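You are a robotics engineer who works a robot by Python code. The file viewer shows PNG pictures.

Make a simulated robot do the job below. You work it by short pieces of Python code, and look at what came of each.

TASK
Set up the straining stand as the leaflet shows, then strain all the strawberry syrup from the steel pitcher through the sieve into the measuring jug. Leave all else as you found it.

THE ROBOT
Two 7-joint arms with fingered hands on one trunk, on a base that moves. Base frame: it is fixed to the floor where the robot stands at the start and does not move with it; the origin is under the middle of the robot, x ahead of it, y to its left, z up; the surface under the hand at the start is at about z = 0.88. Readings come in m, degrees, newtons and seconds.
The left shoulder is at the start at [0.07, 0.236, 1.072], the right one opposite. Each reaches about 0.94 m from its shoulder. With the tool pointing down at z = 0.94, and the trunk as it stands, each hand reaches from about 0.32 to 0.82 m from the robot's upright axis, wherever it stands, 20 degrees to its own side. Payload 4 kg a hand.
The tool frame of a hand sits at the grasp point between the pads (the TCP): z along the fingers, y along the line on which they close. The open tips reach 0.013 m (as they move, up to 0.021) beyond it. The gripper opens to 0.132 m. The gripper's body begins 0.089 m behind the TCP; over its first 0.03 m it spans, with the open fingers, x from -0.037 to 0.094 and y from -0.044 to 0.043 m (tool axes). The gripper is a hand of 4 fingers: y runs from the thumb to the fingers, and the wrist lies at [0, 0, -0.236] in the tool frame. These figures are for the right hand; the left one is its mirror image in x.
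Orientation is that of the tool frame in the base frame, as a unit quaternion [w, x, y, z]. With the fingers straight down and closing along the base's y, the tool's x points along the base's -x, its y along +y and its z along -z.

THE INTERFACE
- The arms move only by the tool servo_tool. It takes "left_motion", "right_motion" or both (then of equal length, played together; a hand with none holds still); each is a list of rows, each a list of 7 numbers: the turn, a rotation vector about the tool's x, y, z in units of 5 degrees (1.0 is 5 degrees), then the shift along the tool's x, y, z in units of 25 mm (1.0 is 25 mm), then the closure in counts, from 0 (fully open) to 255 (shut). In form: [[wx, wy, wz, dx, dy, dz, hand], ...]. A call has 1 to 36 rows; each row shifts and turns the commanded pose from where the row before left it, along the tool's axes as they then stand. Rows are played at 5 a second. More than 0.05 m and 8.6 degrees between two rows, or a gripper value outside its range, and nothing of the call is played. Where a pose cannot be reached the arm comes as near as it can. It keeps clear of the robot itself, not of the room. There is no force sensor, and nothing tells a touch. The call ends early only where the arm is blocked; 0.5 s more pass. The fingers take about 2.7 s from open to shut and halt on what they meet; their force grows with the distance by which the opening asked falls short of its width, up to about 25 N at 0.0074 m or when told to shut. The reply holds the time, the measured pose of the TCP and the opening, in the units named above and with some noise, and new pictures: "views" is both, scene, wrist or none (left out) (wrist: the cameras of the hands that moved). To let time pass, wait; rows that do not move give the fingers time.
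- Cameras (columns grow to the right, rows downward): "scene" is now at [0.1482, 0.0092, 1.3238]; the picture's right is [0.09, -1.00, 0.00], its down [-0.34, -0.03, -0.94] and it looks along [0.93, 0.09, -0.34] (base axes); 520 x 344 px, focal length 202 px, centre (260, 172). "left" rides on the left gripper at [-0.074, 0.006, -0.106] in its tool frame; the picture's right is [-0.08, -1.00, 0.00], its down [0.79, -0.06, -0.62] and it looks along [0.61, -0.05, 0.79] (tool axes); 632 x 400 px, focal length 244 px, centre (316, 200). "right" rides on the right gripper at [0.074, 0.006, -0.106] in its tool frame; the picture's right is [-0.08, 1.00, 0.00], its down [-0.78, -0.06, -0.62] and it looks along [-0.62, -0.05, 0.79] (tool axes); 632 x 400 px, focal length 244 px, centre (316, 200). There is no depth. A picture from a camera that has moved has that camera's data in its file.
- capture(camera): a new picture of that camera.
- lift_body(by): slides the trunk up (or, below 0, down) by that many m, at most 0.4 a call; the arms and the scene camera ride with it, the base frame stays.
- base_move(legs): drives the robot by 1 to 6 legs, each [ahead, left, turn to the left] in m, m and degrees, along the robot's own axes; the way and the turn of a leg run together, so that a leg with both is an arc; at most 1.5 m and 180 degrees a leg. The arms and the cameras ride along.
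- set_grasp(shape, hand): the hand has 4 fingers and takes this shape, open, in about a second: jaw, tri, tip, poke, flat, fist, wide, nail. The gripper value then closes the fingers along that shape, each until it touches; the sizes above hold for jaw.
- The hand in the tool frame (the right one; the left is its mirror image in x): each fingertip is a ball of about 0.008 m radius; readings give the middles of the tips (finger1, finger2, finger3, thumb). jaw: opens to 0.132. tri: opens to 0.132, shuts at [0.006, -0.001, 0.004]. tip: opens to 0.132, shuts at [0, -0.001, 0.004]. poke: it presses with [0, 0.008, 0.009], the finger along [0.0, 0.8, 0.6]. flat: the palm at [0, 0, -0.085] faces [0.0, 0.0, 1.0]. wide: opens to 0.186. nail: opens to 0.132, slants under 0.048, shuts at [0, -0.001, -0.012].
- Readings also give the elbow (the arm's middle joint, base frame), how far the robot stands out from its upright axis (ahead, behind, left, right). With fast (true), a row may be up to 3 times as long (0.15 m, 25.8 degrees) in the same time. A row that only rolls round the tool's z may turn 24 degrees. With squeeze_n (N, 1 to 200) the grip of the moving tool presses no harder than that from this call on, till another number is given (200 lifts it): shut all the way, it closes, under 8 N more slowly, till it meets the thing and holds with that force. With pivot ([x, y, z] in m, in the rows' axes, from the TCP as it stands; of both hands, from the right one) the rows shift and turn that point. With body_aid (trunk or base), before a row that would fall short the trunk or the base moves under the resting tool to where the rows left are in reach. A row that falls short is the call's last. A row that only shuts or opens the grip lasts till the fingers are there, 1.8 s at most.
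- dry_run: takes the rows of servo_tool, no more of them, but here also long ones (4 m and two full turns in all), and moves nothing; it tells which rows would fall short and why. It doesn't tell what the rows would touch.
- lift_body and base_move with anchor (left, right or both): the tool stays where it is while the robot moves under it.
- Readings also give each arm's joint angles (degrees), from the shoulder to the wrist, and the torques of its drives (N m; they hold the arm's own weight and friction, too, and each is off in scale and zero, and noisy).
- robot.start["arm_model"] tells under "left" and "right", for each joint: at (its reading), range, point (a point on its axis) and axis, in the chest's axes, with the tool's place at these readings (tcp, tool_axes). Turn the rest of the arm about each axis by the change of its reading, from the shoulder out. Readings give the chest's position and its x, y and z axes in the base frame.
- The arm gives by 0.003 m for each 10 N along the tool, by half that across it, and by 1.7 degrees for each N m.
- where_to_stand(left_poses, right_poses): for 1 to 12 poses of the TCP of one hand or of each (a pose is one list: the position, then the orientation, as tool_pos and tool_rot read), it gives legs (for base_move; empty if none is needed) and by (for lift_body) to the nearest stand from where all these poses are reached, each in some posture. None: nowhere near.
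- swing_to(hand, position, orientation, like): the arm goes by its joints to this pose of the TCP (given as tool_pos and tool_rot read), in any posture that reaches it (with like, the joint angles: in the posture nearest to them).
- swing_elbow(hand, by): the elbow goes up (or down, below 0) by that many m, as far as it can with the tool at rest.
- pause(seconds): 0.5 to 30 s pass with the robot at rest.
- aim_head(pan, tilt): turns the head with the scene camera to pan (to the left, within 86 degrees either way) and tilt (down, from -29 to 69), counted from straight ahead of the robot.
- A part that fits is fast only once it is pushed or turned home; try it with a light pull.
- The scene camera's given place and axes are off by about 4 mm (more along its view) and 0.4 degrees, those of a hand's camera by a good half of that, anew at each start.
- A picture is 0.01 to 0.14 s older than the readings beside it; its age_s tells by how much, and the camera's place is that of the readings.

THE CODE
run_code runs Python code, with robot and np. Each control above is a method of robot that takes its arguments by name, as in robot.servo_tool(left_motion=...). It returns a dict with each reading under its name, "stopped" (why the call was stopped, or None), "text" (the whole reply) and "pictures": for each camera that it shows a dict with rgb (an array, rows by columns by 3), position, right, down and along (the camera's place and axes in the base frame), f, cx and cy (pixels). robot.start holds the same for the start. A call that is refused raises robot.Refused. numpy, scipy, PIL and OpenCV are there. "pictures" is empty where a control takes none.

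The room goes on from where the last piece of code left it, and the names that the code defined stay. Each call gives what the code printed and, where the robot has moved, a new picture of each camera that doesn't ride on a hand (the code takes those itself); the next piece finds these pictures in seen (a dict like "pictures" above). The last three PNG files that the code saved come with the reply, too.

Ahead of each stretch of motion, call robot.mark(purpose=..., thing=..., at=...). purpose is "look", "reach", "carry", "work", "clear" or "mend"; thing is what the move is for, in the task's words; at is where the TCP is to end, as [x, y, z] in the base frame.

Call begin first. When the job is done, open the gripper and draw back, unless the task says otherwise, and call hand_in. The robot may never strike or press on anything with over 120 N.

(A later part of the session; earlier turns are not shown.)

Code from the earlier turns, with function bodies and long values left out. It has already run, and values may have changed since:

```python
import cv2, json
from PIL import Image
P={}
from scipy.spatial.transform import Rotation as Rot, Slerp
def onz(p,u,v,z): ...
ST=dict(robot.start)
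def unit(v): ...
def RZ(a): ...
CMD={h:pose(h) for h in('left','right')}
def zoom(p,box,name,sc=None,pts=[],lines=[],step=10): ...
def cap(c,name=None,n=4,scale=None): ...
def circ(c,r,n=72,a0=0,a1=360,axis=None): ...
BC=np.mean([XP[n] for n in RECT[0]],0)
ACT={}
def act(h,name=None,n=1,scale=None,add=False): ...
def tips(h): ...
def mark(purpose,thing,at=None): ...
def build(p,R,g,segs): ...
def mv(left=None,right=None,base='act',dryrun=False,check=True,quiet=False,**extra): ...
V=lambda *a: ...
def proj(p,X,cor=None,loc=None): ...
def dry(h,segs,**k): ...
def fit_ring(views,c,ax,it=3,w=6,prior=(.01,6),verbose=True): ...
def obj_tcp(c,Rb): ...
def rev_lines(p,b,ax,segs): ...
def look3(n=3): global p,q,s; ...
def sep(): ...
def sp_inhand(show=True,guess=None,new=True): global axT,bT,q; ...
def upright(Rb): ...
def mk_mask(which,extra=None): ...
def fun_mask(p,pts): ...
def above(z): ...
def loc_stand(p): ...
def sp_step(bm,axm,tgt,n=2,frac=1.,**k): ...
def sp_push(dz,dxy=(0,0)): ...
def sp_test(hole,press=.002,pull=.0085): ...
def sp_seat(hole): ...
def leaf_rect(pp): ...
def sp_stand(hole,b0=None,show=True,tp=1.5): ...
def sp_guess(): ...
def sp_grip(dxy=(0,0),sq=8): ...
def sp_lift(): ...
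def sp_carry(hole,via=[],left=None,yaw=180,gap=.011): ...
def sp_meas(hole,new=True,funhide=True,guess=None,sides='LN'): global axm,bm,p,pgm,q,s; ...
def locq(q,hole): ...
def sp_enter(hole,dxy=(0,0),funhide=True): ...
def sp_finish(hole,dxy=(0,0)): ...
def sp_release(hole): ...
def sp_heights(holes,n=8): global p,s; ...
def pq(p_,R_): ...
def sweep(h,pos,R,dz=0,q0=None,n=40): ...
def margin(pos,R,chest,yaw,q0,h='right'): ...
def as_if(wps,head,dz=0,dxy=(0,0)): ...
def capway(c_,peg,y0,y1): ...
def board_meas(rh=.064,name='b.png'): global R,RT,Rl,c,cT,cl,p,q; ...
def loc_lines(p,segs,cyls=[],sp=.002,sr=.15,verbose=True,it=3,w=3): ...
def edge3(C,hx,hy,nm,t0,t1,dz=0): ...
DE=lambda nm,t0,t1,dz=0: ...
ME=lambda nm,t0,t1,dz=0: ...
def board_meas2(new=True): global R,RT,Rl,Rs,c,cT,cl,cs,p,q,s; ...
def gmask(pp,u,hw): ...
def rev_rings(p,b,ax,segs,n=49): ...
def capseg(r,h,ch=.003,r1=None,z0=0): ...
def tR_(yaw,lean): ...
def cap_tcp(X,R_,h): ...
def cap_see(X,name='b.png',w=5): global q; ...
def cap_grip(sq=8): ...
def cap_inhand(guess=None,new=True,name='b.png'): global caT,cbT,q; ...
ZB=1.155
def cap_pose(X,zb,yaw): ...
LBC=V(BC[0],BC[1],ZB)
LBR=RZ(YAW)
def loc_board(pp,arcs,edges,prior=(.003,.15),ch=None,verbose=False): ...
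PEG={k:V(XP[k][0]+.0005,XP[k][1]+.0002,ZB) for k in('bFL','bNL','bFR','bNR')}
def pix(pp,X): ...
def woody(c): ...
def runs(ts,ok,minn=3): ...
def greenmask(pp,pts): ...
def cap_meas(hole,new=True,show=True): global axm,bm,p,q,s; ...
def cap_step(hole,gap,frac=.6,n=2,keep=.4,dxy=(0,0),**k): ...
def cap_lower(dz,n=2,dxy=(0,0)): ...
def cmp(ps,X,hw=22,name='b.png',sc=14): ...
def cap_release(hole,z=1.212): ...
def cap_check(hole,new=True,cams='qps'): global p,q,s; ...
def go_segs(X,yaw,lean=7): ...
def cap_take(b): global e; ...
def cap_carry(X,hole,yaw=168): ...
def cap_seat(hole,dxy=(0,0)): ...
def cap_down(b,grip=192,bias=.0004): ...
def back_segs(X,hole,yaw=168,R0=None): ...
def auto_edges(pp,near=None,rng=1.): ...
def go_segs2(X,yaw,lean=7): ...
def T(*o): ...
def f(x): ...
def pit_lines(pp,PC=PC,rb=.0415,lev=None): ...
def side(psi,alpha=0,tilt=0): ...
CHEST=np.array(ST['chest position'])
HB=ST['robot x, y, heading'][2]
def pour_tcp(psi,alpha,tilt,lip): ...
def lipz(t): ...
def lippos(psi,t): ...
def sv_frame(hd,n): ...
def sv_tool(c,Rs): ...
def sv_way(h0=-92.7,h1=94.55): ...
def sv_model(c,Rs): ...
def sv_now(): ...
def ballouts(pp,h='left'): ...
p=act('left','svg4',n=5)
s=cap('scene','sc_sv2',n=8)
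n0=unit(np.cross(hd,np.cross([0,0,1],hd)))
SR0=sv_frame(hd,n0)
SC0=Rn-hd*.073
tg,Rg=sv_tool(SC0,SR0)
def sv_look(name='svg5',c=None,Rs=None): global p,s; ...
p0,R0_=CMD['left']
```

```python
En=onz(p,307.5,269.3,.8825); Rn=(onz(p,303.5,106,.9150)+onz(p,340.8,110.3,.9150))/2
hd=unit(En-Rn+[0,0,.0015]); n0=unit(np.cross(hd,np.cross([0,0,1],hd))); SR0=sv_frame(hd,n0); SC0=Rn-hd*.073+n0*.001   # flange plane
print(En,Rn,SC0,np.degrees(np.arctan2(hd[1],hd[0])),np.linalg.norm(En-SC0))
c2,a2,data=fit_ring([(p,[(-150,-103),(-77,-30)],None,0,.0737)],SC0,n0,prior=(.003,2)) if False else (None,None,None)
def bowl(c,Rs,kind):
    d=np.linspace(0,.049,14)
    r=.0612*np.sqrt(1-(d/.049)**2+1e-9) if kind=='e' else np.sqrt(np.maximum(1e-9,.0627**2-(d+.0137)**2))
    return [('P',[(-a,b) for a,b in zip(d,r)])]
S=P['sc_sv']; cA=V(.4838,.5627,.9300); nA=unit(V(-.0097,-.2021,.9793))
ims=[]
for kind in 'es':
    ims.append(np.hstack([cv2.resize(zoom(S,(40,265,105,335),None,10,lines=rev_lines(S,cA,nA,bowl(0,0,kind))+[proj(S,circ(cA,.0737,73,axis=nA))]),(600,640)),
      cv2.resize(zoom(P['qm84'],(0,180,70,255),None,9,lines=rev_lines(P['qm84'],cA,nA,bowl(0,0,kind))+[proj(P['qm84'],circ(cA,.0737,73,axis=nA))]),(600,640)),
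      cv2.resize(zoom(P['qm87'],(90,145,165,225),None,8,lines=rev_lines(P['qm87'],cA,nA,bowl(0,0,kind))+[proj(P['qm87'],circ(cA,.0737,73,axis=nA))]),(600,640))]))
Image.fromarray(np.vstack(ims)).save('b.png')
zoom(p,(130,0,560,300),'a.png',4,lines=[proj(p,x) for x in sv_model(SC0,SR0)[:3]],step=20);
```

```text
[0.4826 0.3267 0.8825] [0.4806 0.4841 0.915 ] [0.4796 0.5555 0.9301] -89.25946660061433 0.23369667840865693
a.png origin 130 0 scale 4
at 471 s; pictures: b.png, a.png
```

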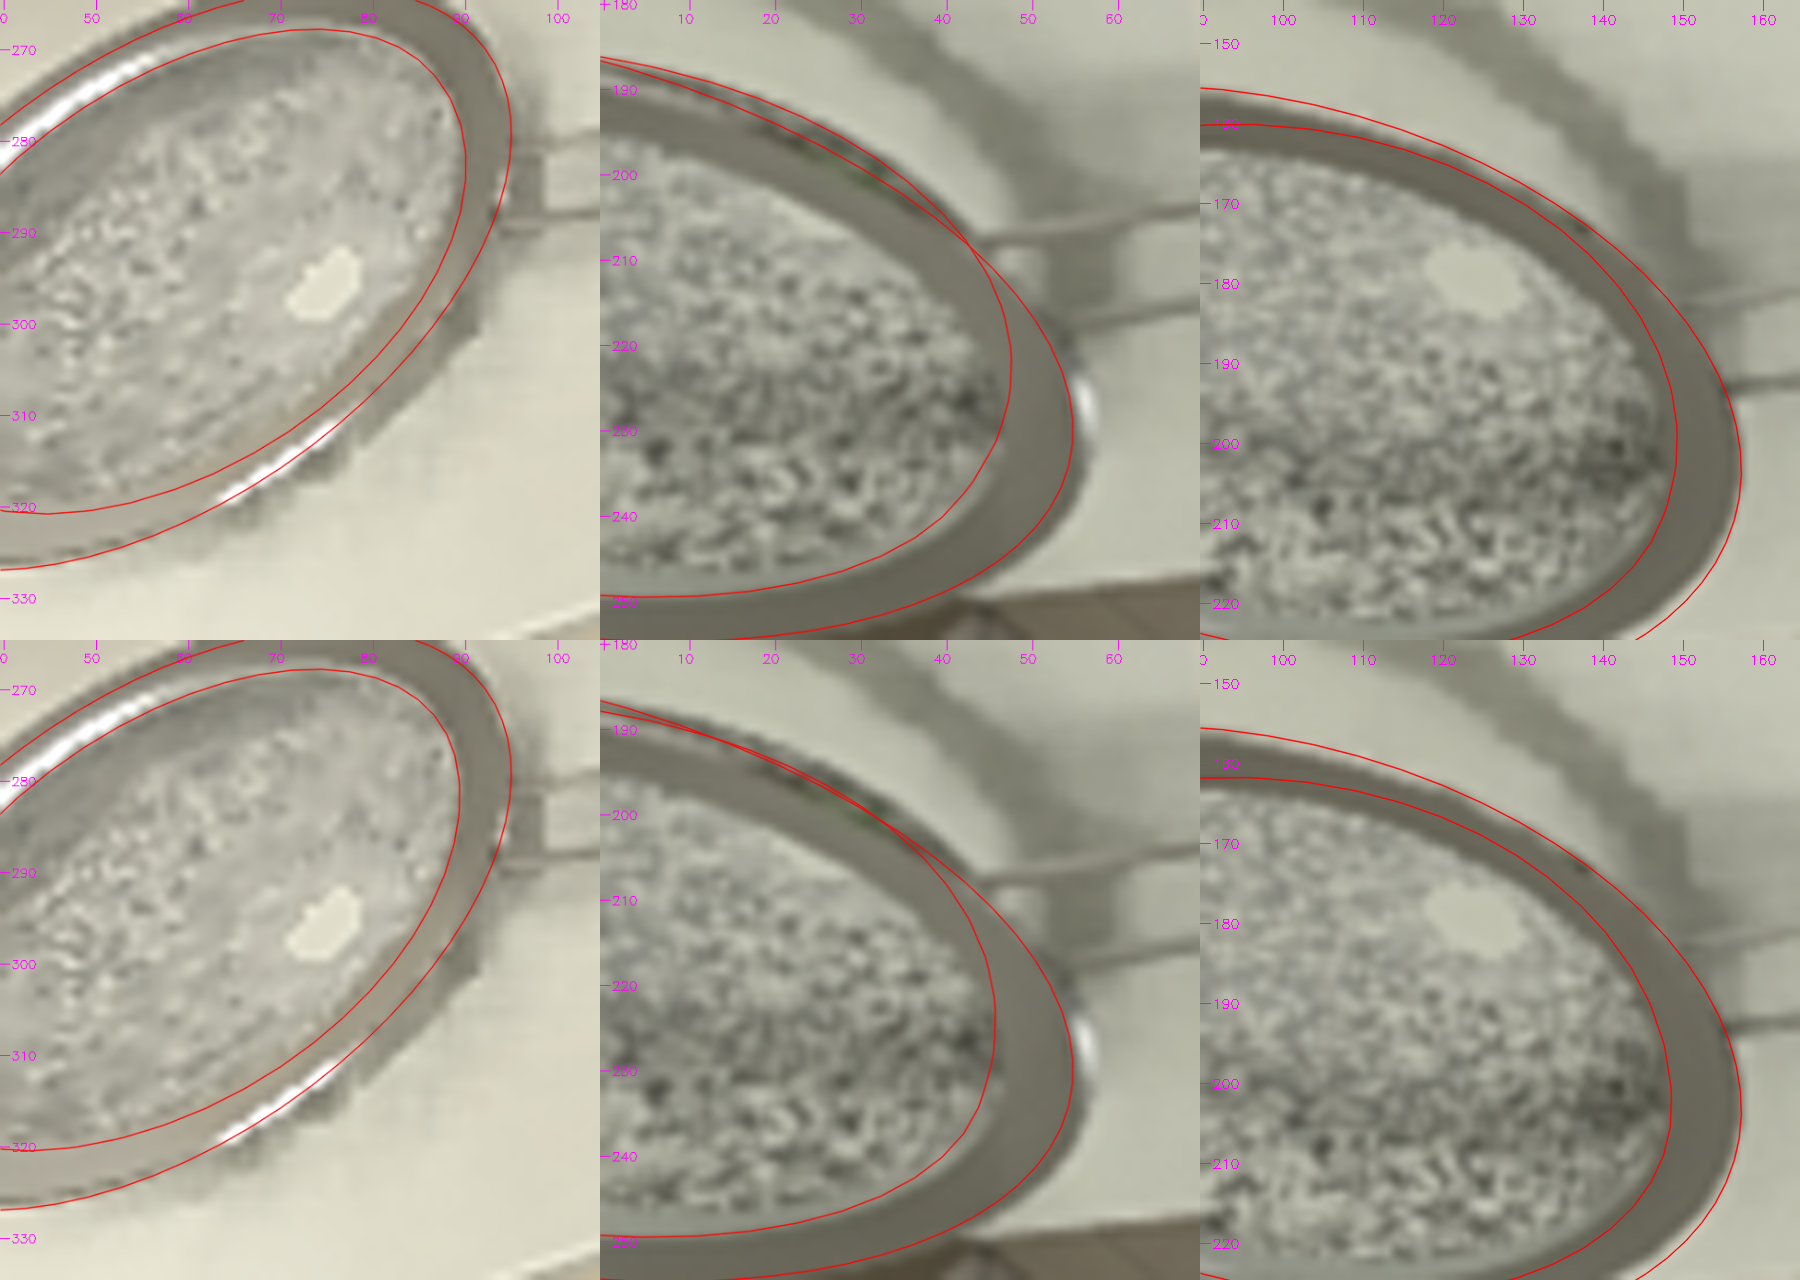

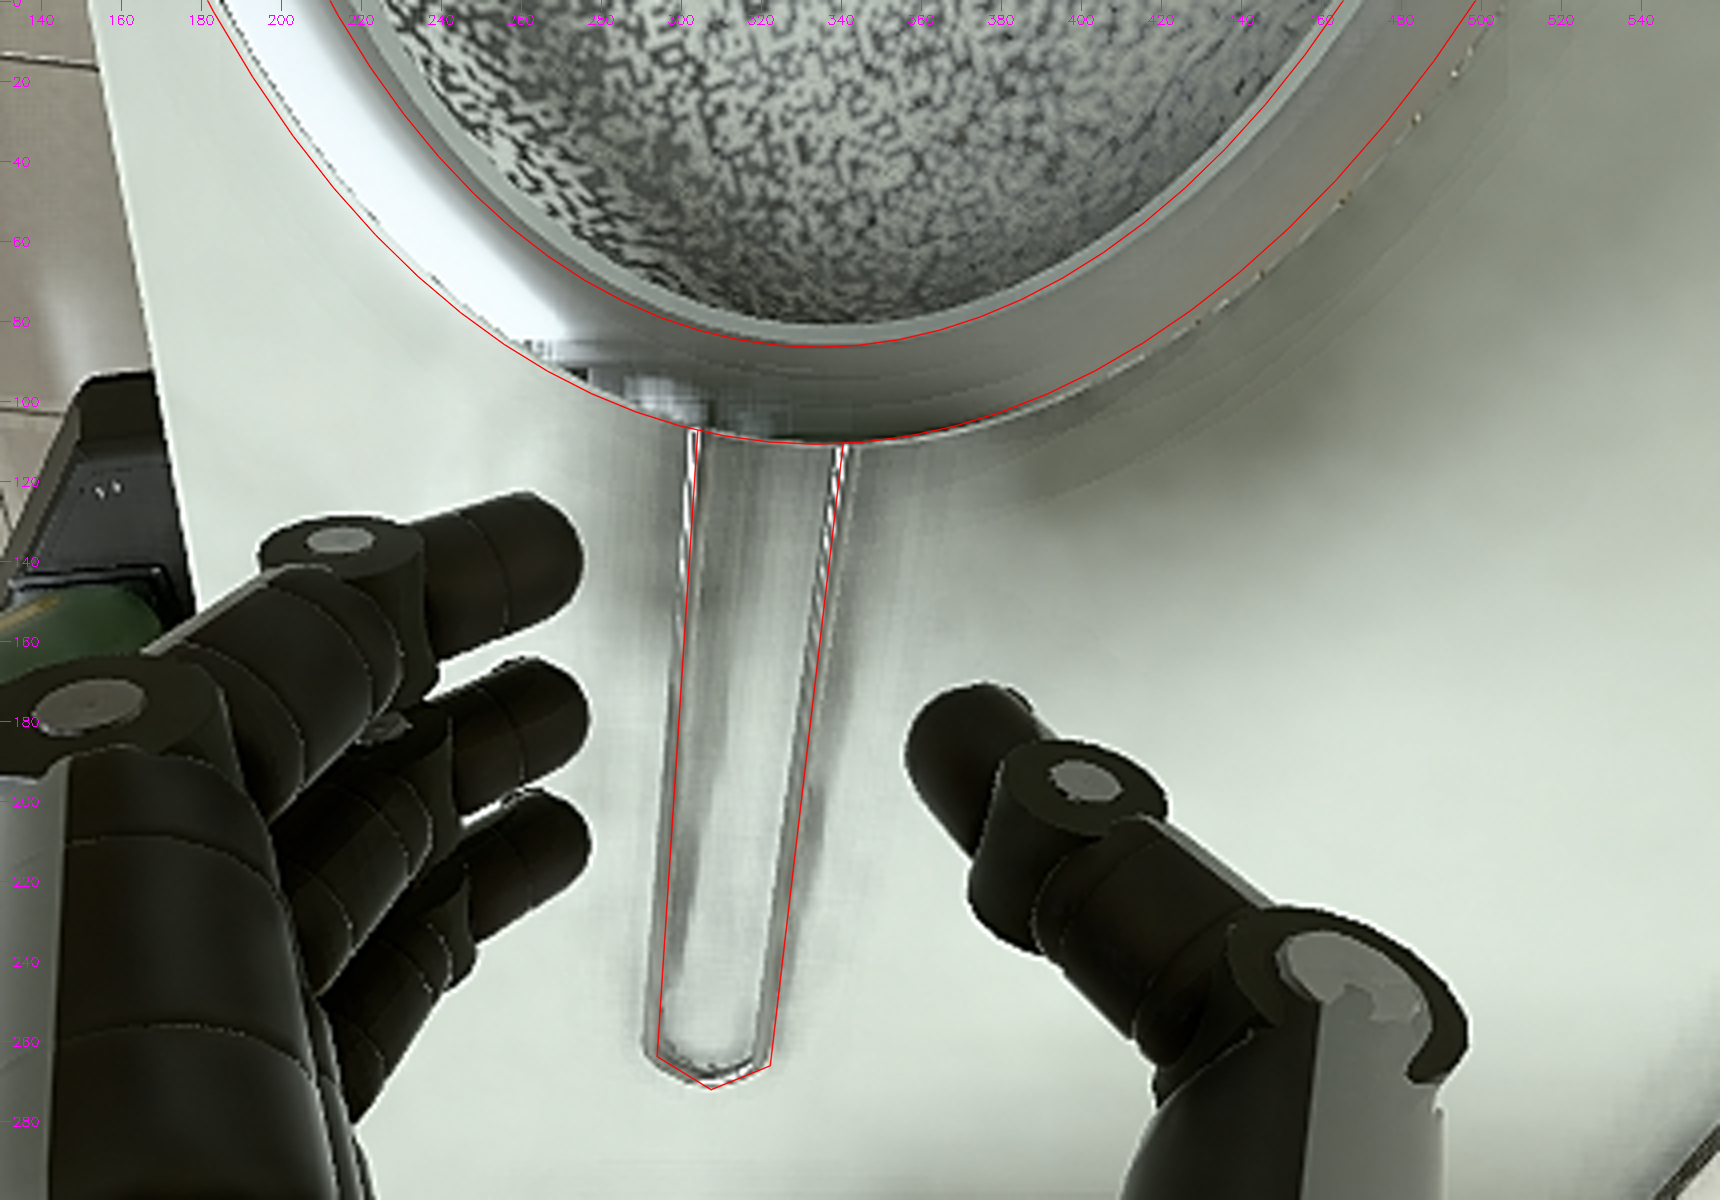

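```python
SC0=SC0+[.0014,0,0]; hd=unit(En-SC0+[0,0,.001]); n0=unit(np.cross(hd,np.cross([0,0,1],hd))); SR0=sv_frame(hd,n0)
AZ=25; TW=21
er=V(np.cos(np.radians(AZ)),np.sin(np.radians(AZ)),0); ez=V(0,0,1); c21,s21=np.cos(np.radians(TW)),np.sin(np.radians(TW))
ty=-er*c21+ez*s21; tz=-ez*c21-er*s21; RTS=np.c_[np.cross(ty,tz),ty,tz]
pTS=er*.060-ez*.010-RTS@V(0,-.003,.004)
tg,Rg=sv_tool(SC0,SR0); print(tg,Rg)
for t in ([-.023,.024,.005],[0,.024,.005],[.023,.024,.005],[0,-.026,.003],[0,-.041,-.010]): print((tg+Rg@V(*t)).round(4),((pTS+RTS@V(*t))*1000).round(1))
et=np.cross(ez,er)
def sv_att(head,tau): return RZ(head)@Rot.from_rotvec(-et*np.radians(tau)).as_matrix()   # pinch side raised by tau
print((sv_att(0,9)@er))
def sv_way(h0=-89.5,h1=94.55):
    W=[sv_tool(SC0+[0,0,.06],SR0)]
    for fr,c,tau in((.1,V(.487,.535,1.09),-4),(.35,V(.495,.47,1.195),0),(.6,V(.51,.36,1.24),3),(.84,V(.535,.22,1.245),6),(1,V(BC[0],BC[1]+.005,1.23),8)):
        W.append(sv_tool(c,sv_att(h0+(h1-h0)*fr,tau)))
    return W
W=sv_way(); tp1,Rp1=sv_tool(V(BC[0],BC[1],ZB+.016),sv_att(94.55,9))
for w in W: print(w[0].round(3))
hovL=tg-Rg[:,2]*.04
segL=[([(hovL+[-.004,-.004,.012],Slerp([0,1],Rot.from_matrix([CMD['left'][1],Rg]))(.7).as_matrix(),180),(hovL,Rg,188)],dict(v=.03,w=7.5,rad=.02))]
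print(dry('left',[(segL[0][0],dict(v=.1,w=25)),[(tg,Rg)],(W+[(tp1,Rp1)],dict(v=.07,w=9))]))
q0=np.array(ST['left_joint angles'])
for w in [(tg,Rg)]+W+[(tp1,Rp1)]:
    m,q0=margin(w[0],w[1],CHEST,HB,q0,'left'); print(round(m),q0.round(0))
```

```text
[0.5062 0.5046 0.9144] [[-0.9035 -0.3997 -0.1549]
 [-0.4203  0.7549  0.5035]
 [-0.0843  0.52   -0.85  ]]
[0.5166 0.5349 0.9246] [21.5 35.4 -1.3]
[0.4958 0.5252 0.9226] [31.2 14.6 -1.3]
[0.475  0.5156 0.9207] [40.9 -6.3 -1.3]
[0.5161 0.4865 0.8983] [ 74.2  34.6 -17.3]
[0.5241 0.4686 0.9016] [ 91.1  42.5 -10.5]
[0.8951 0.4174 0.1564]
[0.506 0.505 0.974]
[0.527 0.493 1.081]
[0.554 0.47  1.19 ]
[0.551 0.402 1.238]
[0.535 0.279 1.246]
[0.522 0.192 1.233]
(31, 'left hand would fall short: row 14, 15, 16, 17, 18, 19 (row 14: joint 3, 5 at its end (1 is at the shoulder); short by 0.013 m and 4.0 degrees; another posture of the arm reaches the last pose; with body_aid the robot looks for a place from which the rows are in reach)')
8 [ 103.   15. -139.   92.  -76.    6.  -92.]
7 [ 112.   15. -140.   98.  -77.   12.  -92.]
4 [ 124.   14. -143.   88.  -79.   37.  -94.]
-13 [ 132.    4. -160.   70.  -78.   74.  -71.]
7 [ 138.   19. -140.   80.  -74.   67.   -8.]
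17 [ 134.   28. -112.  100.  -67.   45.   68.]
17 [ 131.   20. -102.  106.  -67.   34.  113.]
20 [ 126.   18. -104.  109.  -64.   27.  115.]
at 471 s; pictures: scene
```

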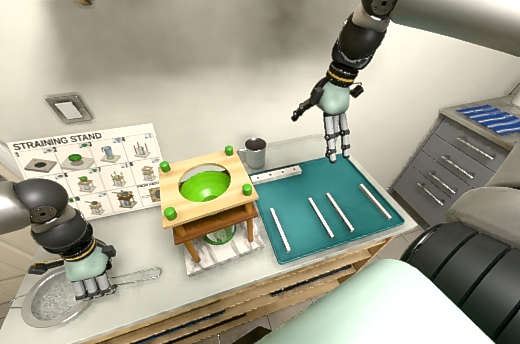

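```python
def sv_way(h0=-89.5,h1=94.55):
    W=[sv_tool(SC0+[0,0,.05],SR0)]
    for fr,tp,tau in((.1,V(.51,.49,1.07),2),(.33,V(.52,.46,1.185),22),(.58,V(.52,.395,1.262),24),(.83,V(.52,.285,1.268),15),(1,V(.521,.195,1.238),9)):
        W.append((tp,sv_att(h0+(h1-h0)*fr,tau)@RTS))
    return W
W=sv_way()
print(dry('left',[(segL[0][0],dict(v=.1,w=25)),[(tg,Rg)],(W+[(tp1,Rp1)],dict(v=.07,w=9.5))]))
q0=np.array(ST['left_joint angles'])
for w in [(tg,Rg)]+W+[(tp1,Rp1)]:
    m,q0=margin(w[0],w[1],CHEST,HB,q0,'left'); print(round(m),q0.round(0))
# clearance of the sieve to the stand along the way
SPT=np.concatenate([circ(V(0,0,-d),.0612*np.sqrt(1-(d/.049)**2+1e-9),13) for d in(0.01,.02,.03,.04,.047,.049)]+[circ(V(0,0,0),.0737,25),np.array([[-.1,0,0]]),np.array([[x,0,0] for x in np.linspace(.08,.235,8)])])
def stand_dist(X):
    Y=(X-LBC)@LBR; d=np.abs(Y[:,:2])-[.095,.105]; dz=Y[:,2]
    db=np.linalg.norm(np.c_[np.maximum(d,0),np.maximum(dz,0)],axis=1)
    for k in PEG:
        e=X-PEG[k]; db=np.minimum(db,np.hypot(np.maximum(0,np.hypot(e[:,0],e[:,1])-.011),np.maximum(0,e[:,2]-.024)))
    return db
for x in build(tg,Rg,255,[(W,dict(v=.035,w=7,rad=.04))]):
    X=x[0]+(SPT-pTS)@RTS@x[1].T; print(round(stand_dist(X).min(),3),round(X[:,0].max(),2),round(X[:,2].min(),3),end=' | ')
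```

```text
(31, 'every row is in reach')
8 [ 103.   15. -139.   92.  -76.    6.  -92.]
7 [ 111.   15. -140.   97.  -77.   11.  -92.]
8 [ 126.   23. -139.   97.  -75.   31.  -88.]
14 [ 142.   35. -133.  106.  -70.   36.  -44.]
15 [ 151.   24. -132.  103.  -69.   47.    9.]
15 [ 143.   21. -117.  100.  -69.   50.   66.]
20 [ 134.   19. -105.  105.  -64.   36.  113.]
23 [ 128.   18. -107.  109.  -61.   28.  116.]
0.089 0.55 0.898 | 0.088 0.55 0.932 | 0.079 0.55 0.961 | 0.073 0.55 0.989 | 0.069 0.54 1.014 | 0.068 0.56 1.034 | 0.069 0.58 1.049 | 0.072 0.6 1.062 | 0.078 0.61 1.076 | 0.093 0.63 1.09 | 0.113 0.64 1.103 | 0.135 0.65 1.116 | 0.141 0.67 1.129 | 0.126 0.68 1.14 | 0.113 0.68 1.151 | 0.101 0.69 1.162 | 0.09 0.69 1.173 | 0.079 0.69 1.184 | 0.067 0.69 1.191 | 0.056 0.69 1.195 | 0.047 0.68 1.198 | 0.04 0.67 1.2 | 0.037 0.66 1.202 | 0.034 0.65 1.205 | 0.034 0.63 1.206 | 0.035 0.61 1.205 | 0.036 0.6 1.2 | 0.039 0.61 1.195 | 0.035 0.62 1.19 | 0.032 0.62 1.187 | 0.03 0.62 1.185 |
at 471 s; pictures: scene
```

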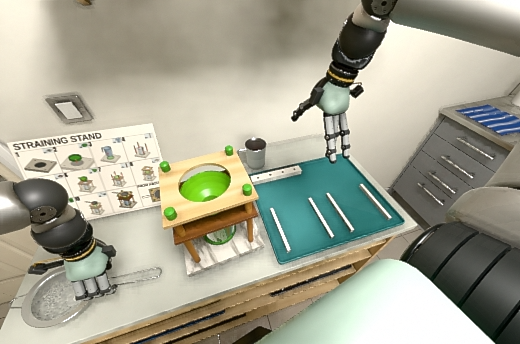

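```python
mark('reach','sieve',tg)
mv(left=segL,base='cmd'); tips('left')
def sv_look(name='svg5',c=None,Rs=None):
    global p,s
    c=SC0 if c is None else c; Rs=SR0 if Rs is None else Rs
    p=act('left',name,n=4); p['loc']=np.zeros(6); s=cap('scene','sc',n=6)
    T_=np.array(ST['left_fingertips']); tp,tR=ACT['left']
    for t in T_: y=Rs.T@(tp+tR@t-c); print('tip r,az,z',round(np.hypot(y[0],y[1])*1000,1),round(np.degrees(np.arctan2(y[1],y[0])),1),round(y[2]*1000,1))
    pp2=dict(p); pp2['rgb']=(255*(p['rgb']/255.)**.7).astype(np.uint8)
    zoom(pp2,(60,30,560,350),'a.png',3,lines=[proj(p,x) for x in sv_model(c,Rs)],step=20)
    u=proj(s,c+Rs[:,0]*.06); zoom(s,(u[0]-95,u[1]-55,u[0]+85,u[1]+50),'b.png',9,lines=[proj(s,x) for x in sv_model(c,Rs)])
sv_look('svg8')
```

```text
left 11 rows t=473.9 at [0.5119 0.482  0.9483] err [-0.4 -2.4 -0.1] mm [0.03 0.06 0.05] open 0.0347
   q [108.8, 11.6, -139.1, 95.3, -76.2, 11.3, -90.1] tq [21.25, -0.95, 4.91, -2.59, -1.17, -0.04, 0.21] elbow [0.4048, 0.4732, 1.4046]
left jaw open 0.0347 [[-0.0232, 0.0255, 0.0056], [-0.0005, 0.0252, 0.0046], [0.0226, 0.0247, 0.0056], [-0.0002, -0.027, 0.0036]]
tip r,az,z 53.7 48.9 36.5
tip r,az,z 49.8 23.9 37.3
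tip r,az,z 55.4 -0.7 36.2
tip r,az,z 98.8 24.3 19.5
a.png origin 60 30 scale 3
b.png origin 0 231 scale 9
at 474 s; pictures: scene, a.png, b.png
```

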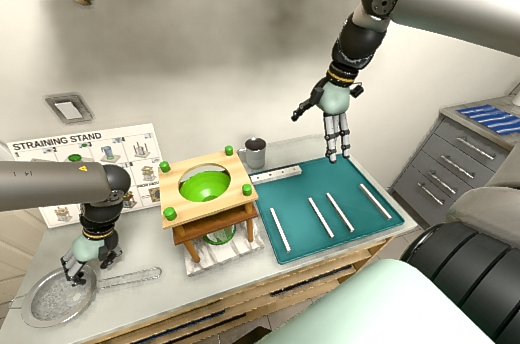

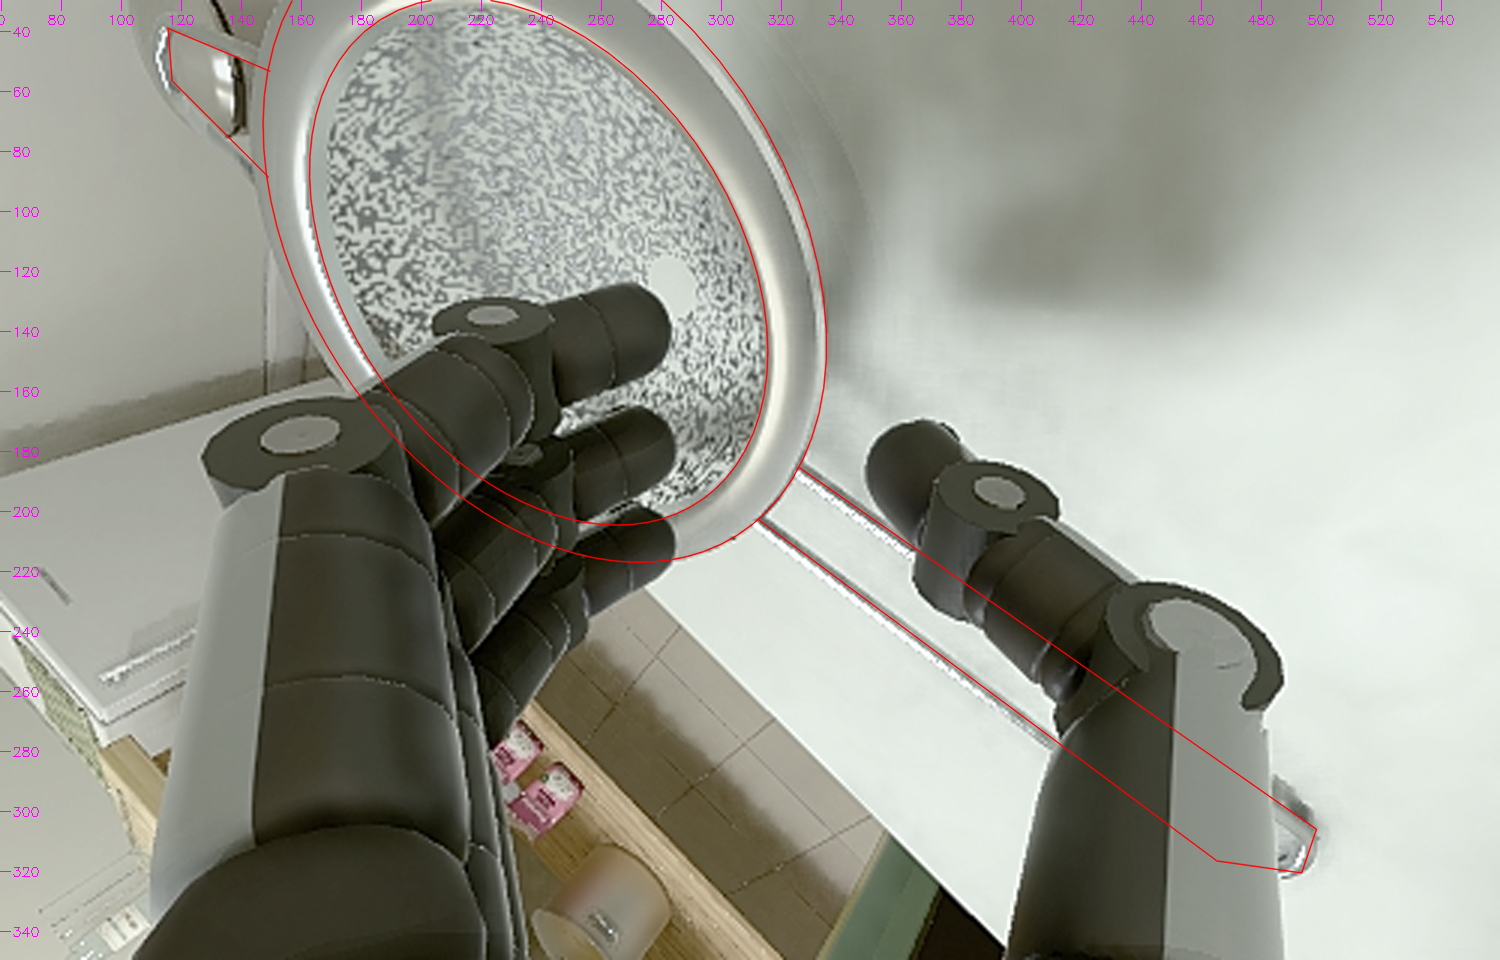

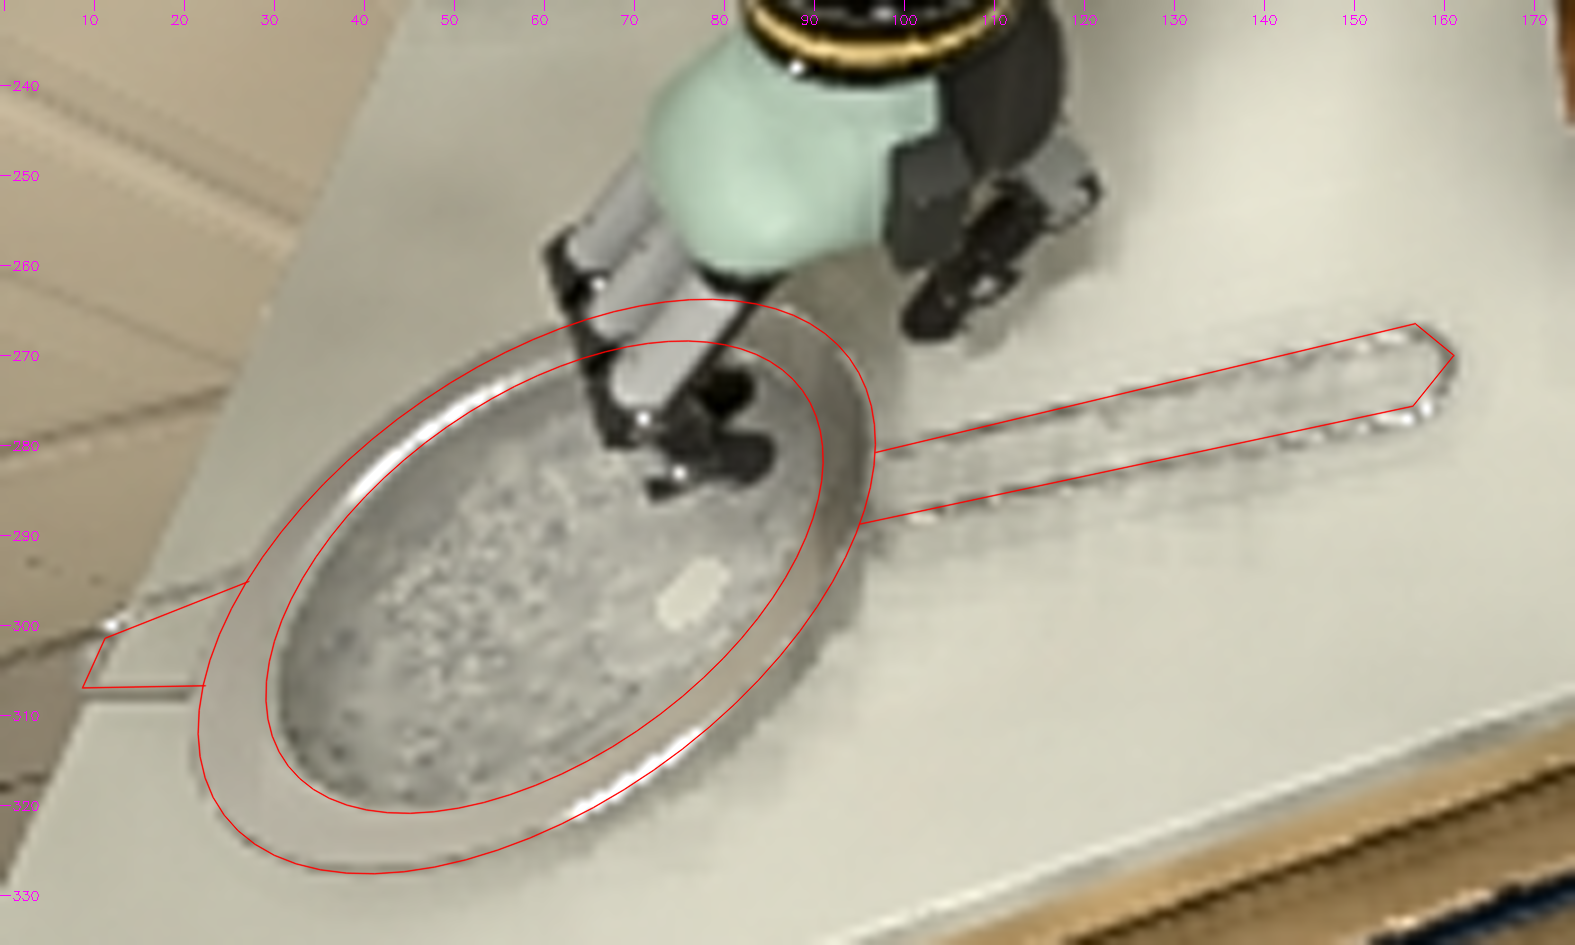

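```python
mv(left=[([(tg+[0,.001,0],Rg,188)],dict(n=4))],base='cmd'); tips('left')
sv_look('svg9')
```

```text
left 4 rows t=475.1 at [0.506  0.5047 0.9128] err [-0.1 -0.9 -1.6] mm [-0.03 -0.02  0.31] open 0.0347
   q [105.8, 12.6, -142.5, 94.0, -72.4, 8.4, -90.5] tq [21.22, -0.47, 5.04, -1.98, -1.09, -0.18, 0.26] elbow [0.4055, 0.4842, 1.383]
left jaw open 0.0347 [[-0.0232, 0.0255, 0.0056], [-0.0005, 0.0252, 0.0046], [0.0226, 0.0247, 0.0056], [-0.0002, -0.027, 0.0036]]
tip r,az,z 40.0 59.8 -2.9
tip r,az,z 33.6 25.2 -2.1
tip r,az,z 40.9 -9.1 -3.2
tip r,az,z 82.7 25.1 -19.8
a.png origin 60 30 scale 3
b.png origin 0 231 scale 9
at 475 s; pictures: scene, a.png, b.png
```

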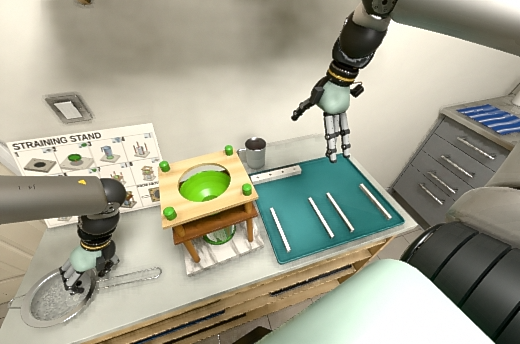

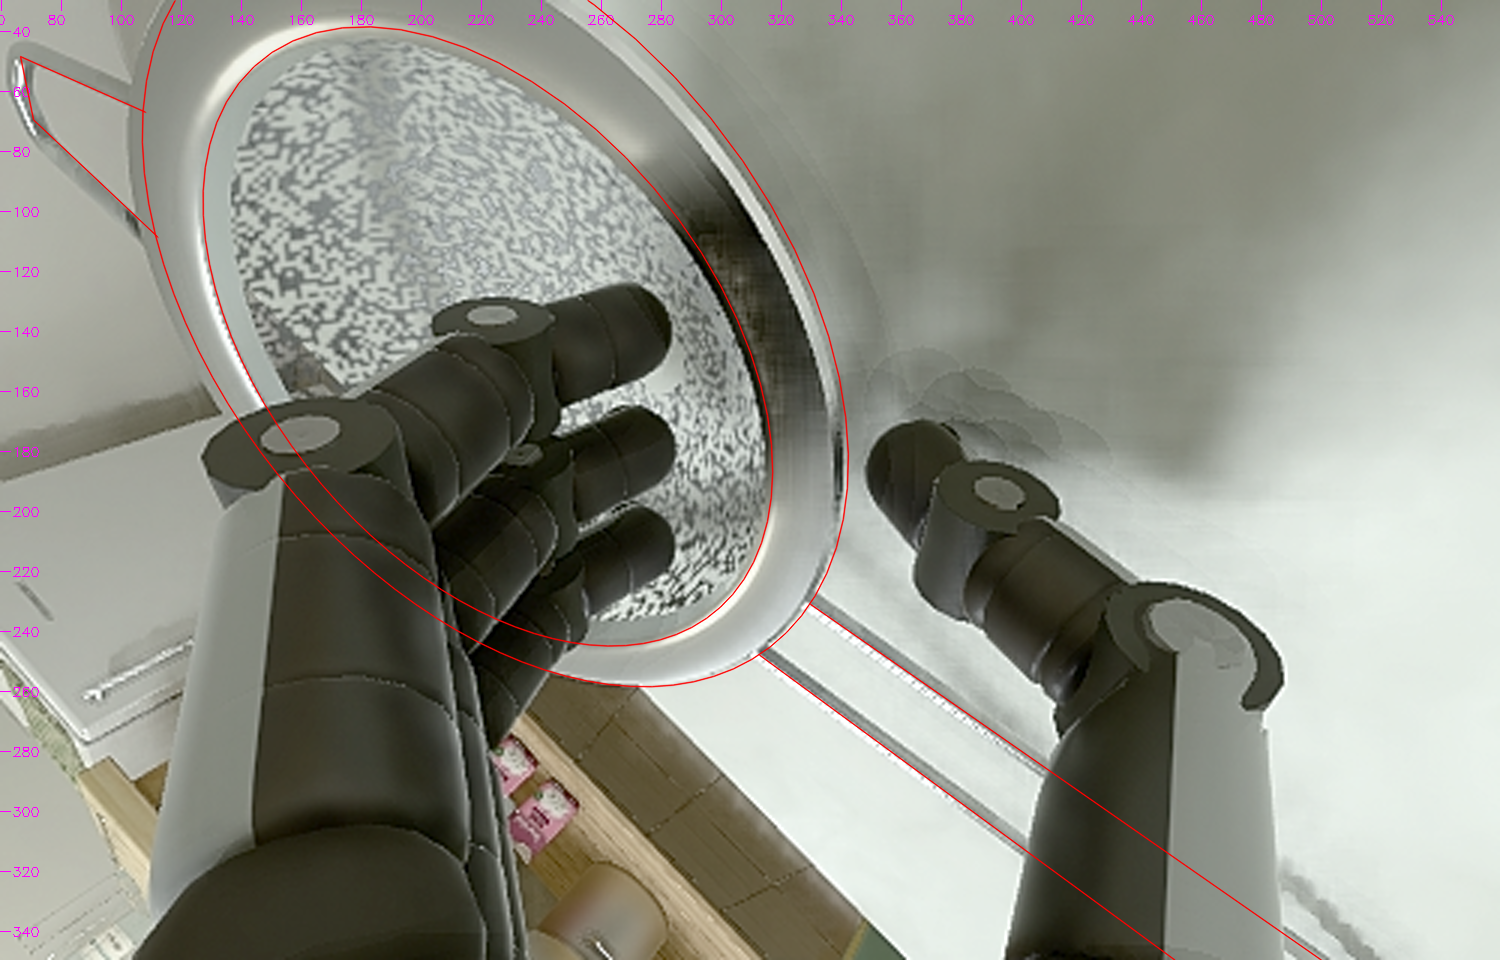

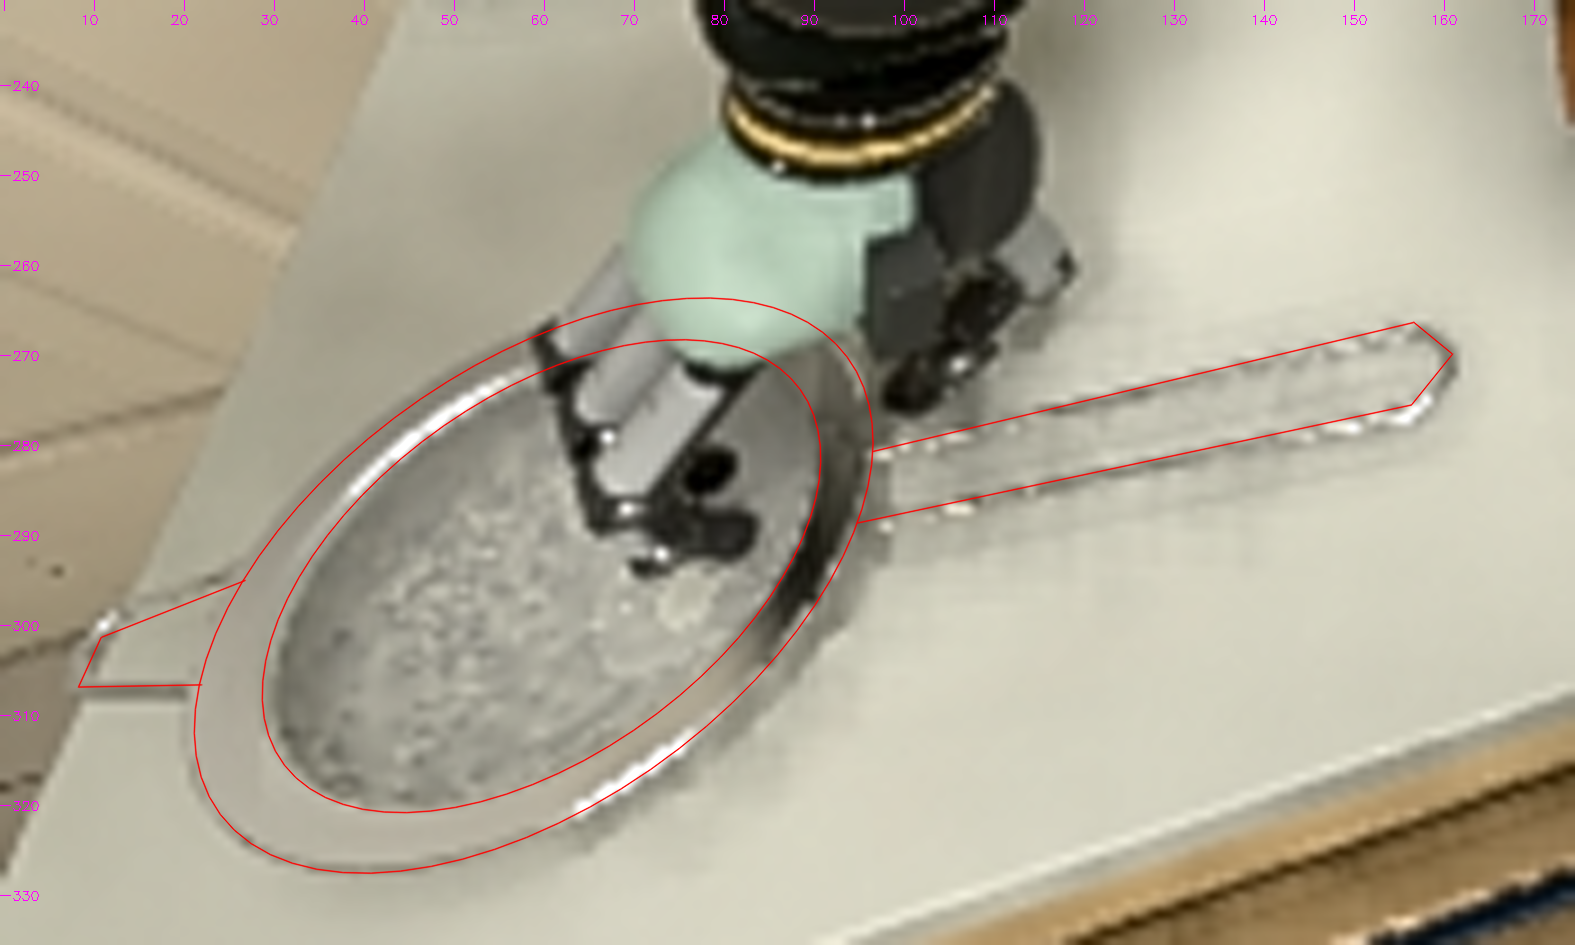

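```python
p0=CMD['left'][0]
mv(left=[([(p0+[0,0,.001],None,235)],dict(n=2,ease=False)),255,255,255,255],base='cmd',squeeze_n=18); tips('left')
sv_look('svg10')
```

```text
left 6 rows t=478.4 at [0.5077 0.5053 0.9161] err [ 1.5 -0.3  0.7] mm [0.2  0.14 0.28] open 0.0084
   q [105.9, 12.7, -142.6, 93.8, -72.6, 8.5, -90.8] tq [19.15, -0.52, 4.14, -2.13, -0.85, -0.05, 0.18] elbow [0.4062, 0.4854, 1.3863]
left jaw open 0.0084 [[-0.023, 0.0119, 0.0051], [0.0007, 0.007, 0.0025], [0.0235, 0.0112, 0.0055], [0.0001, -0.0105, 0.0019]]
tip r,az,z 51.6 53.6 -4.1
tip r,az,z 50.9 26.2 -3.4
tip r,az,z 50.9 -0.3 -4.6
tip r,az,z 67.5 26.5 -9.2
a.png origin 60 30 scale 3
b.png origin 0 231 scale 9
at 478 s; pictures: scene, a.png, b.png
```

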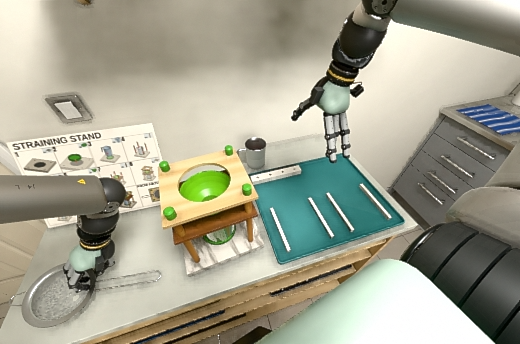

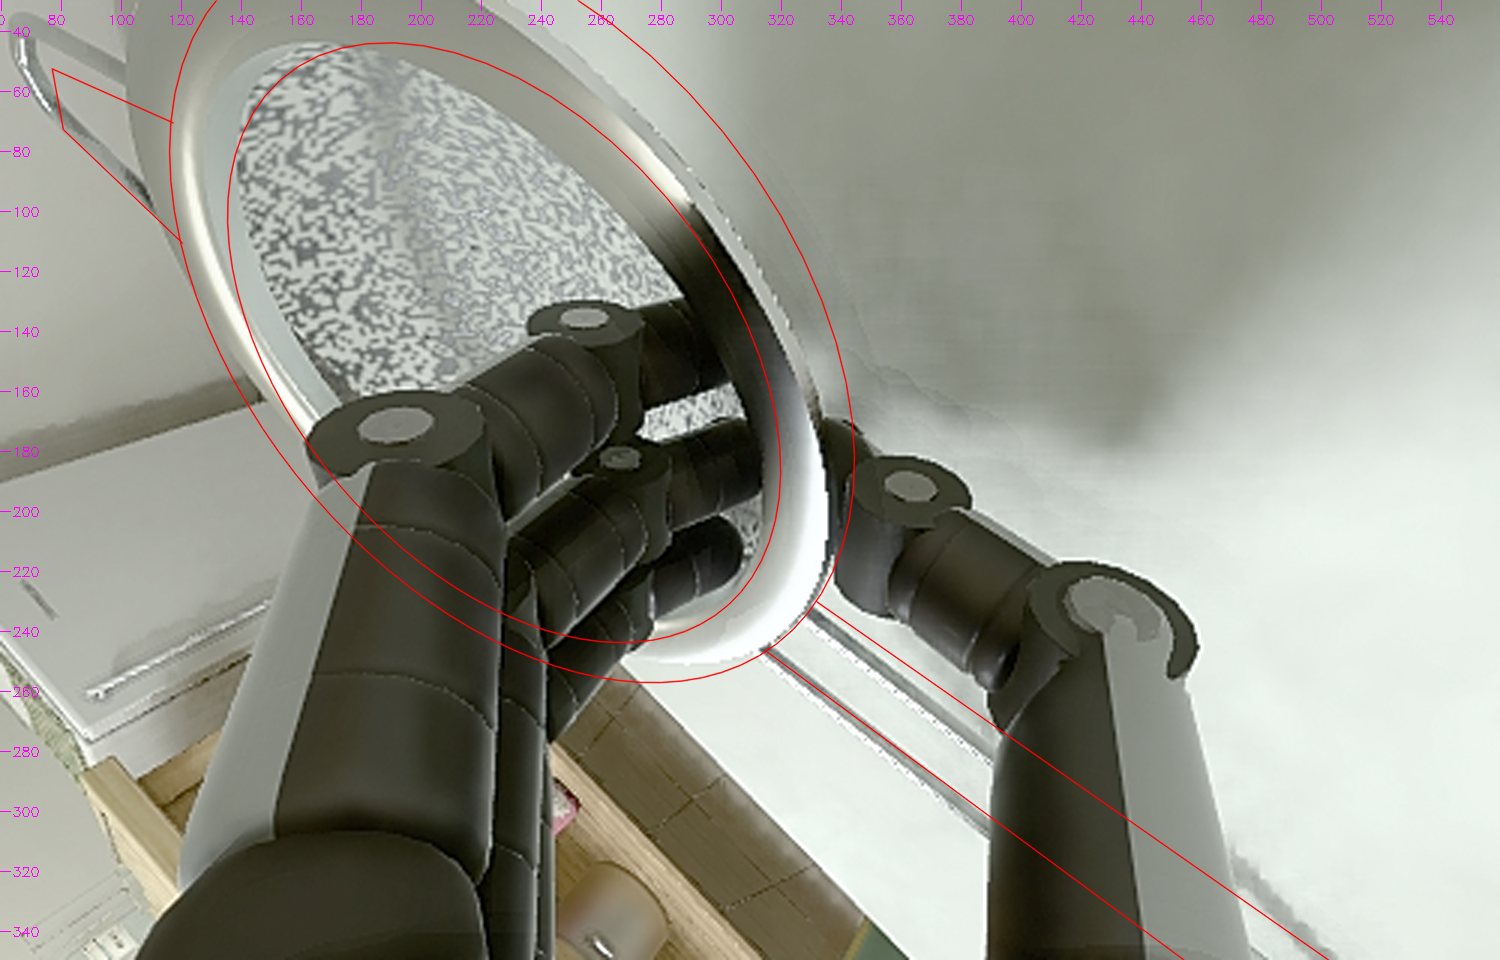

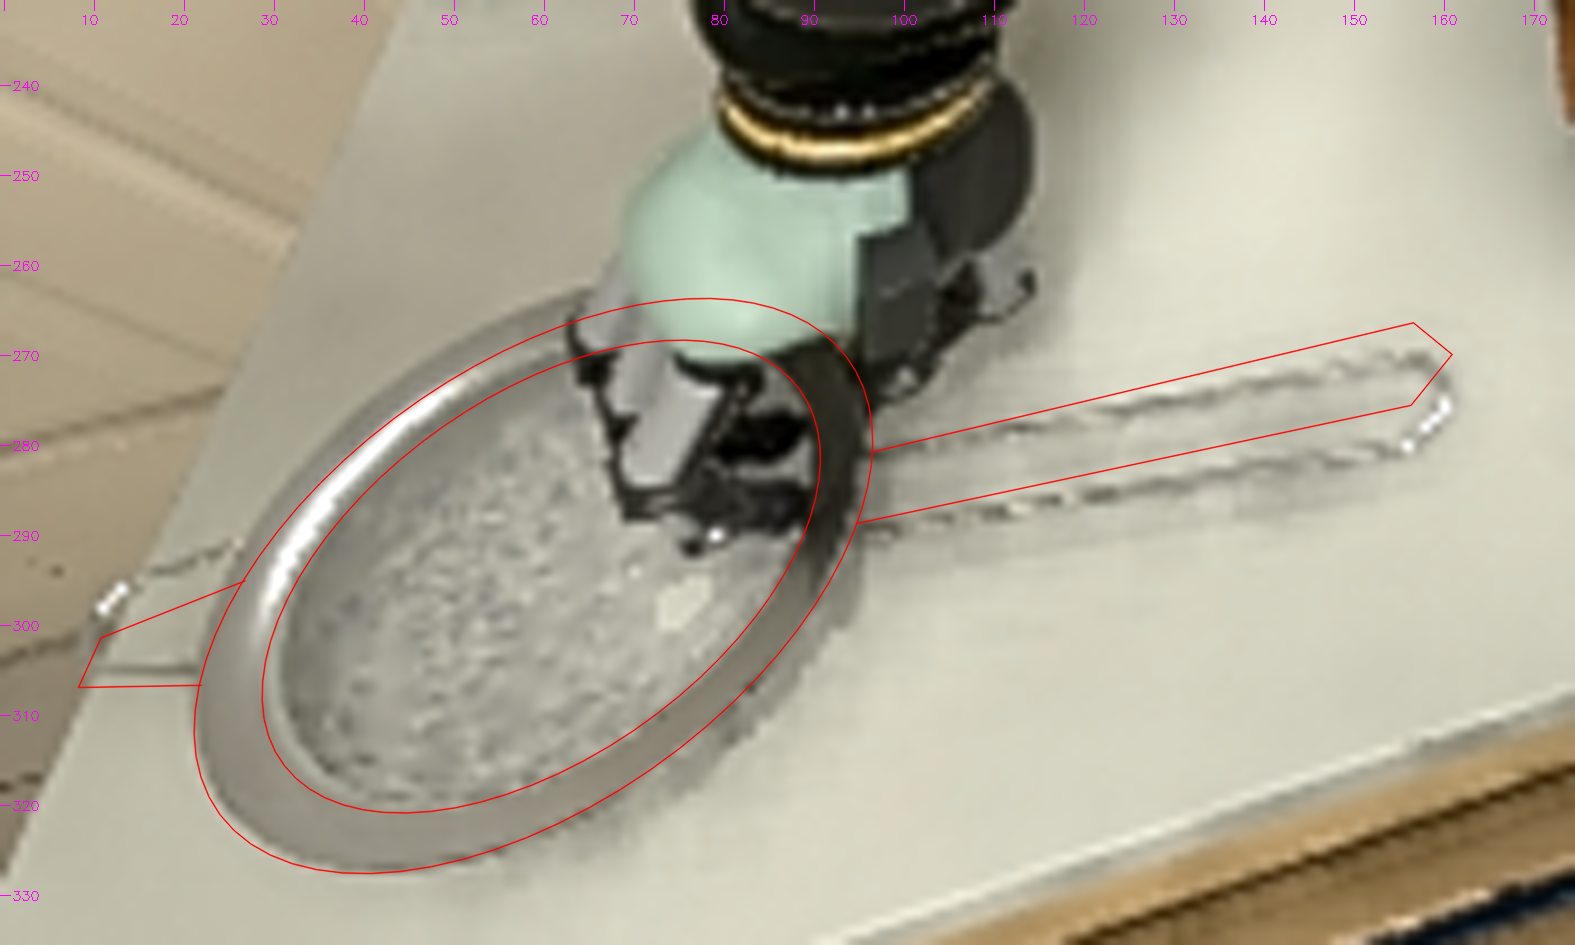

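```python
p0=CMD['left'][0]; mark('carry','sieve',tp1)
mv(left=[([(p0+[0,0,.032],)],dict(n=4,ease=False))],base='cmd'); tips('left')
p=act('left','svg11',n=4); p['loc']=np.zeros(6); s=cap('scene','sc_sv3',n=8); s['loc']=np.zeros(6)
pp2=dict(p); pp2['rgb']=(255*(p['rgb']/255.)**.7).astype(np.uint8)
zoom(pp2,(20,0,560,400),'a.png',3,step=20); zoom(s,(0,235,175,335),'b.png',10);
```

```text
left 4 rows t=479.6 at [0.5047 0.5044 0.9459] err [-1.4 -1.2 -1.5] mm [ 0.04 -0.11  0.28] open 0.0084
   q [109.8, 14.1, -141.2, 97.1, -74.5, 10.0, -90.9] tq [21.02, -2.13, 5.51, -2.5, -1.38, -0.12, 0.2] elbow [0.3967, 0.4917, 1.4067]
left jaw open 0.0084 [[-0.023, 0.0119, 0.0051], [0.0007, 0.007, 0.0025], [0.0235, 0.0112, 0.0055], [0.0001, -0.0105, 0.0019]]
a.png origin 20 0 scale 3
b.png origin 0 235 scale 10
at 480 s; pictures: scene, a.png, b.png
```

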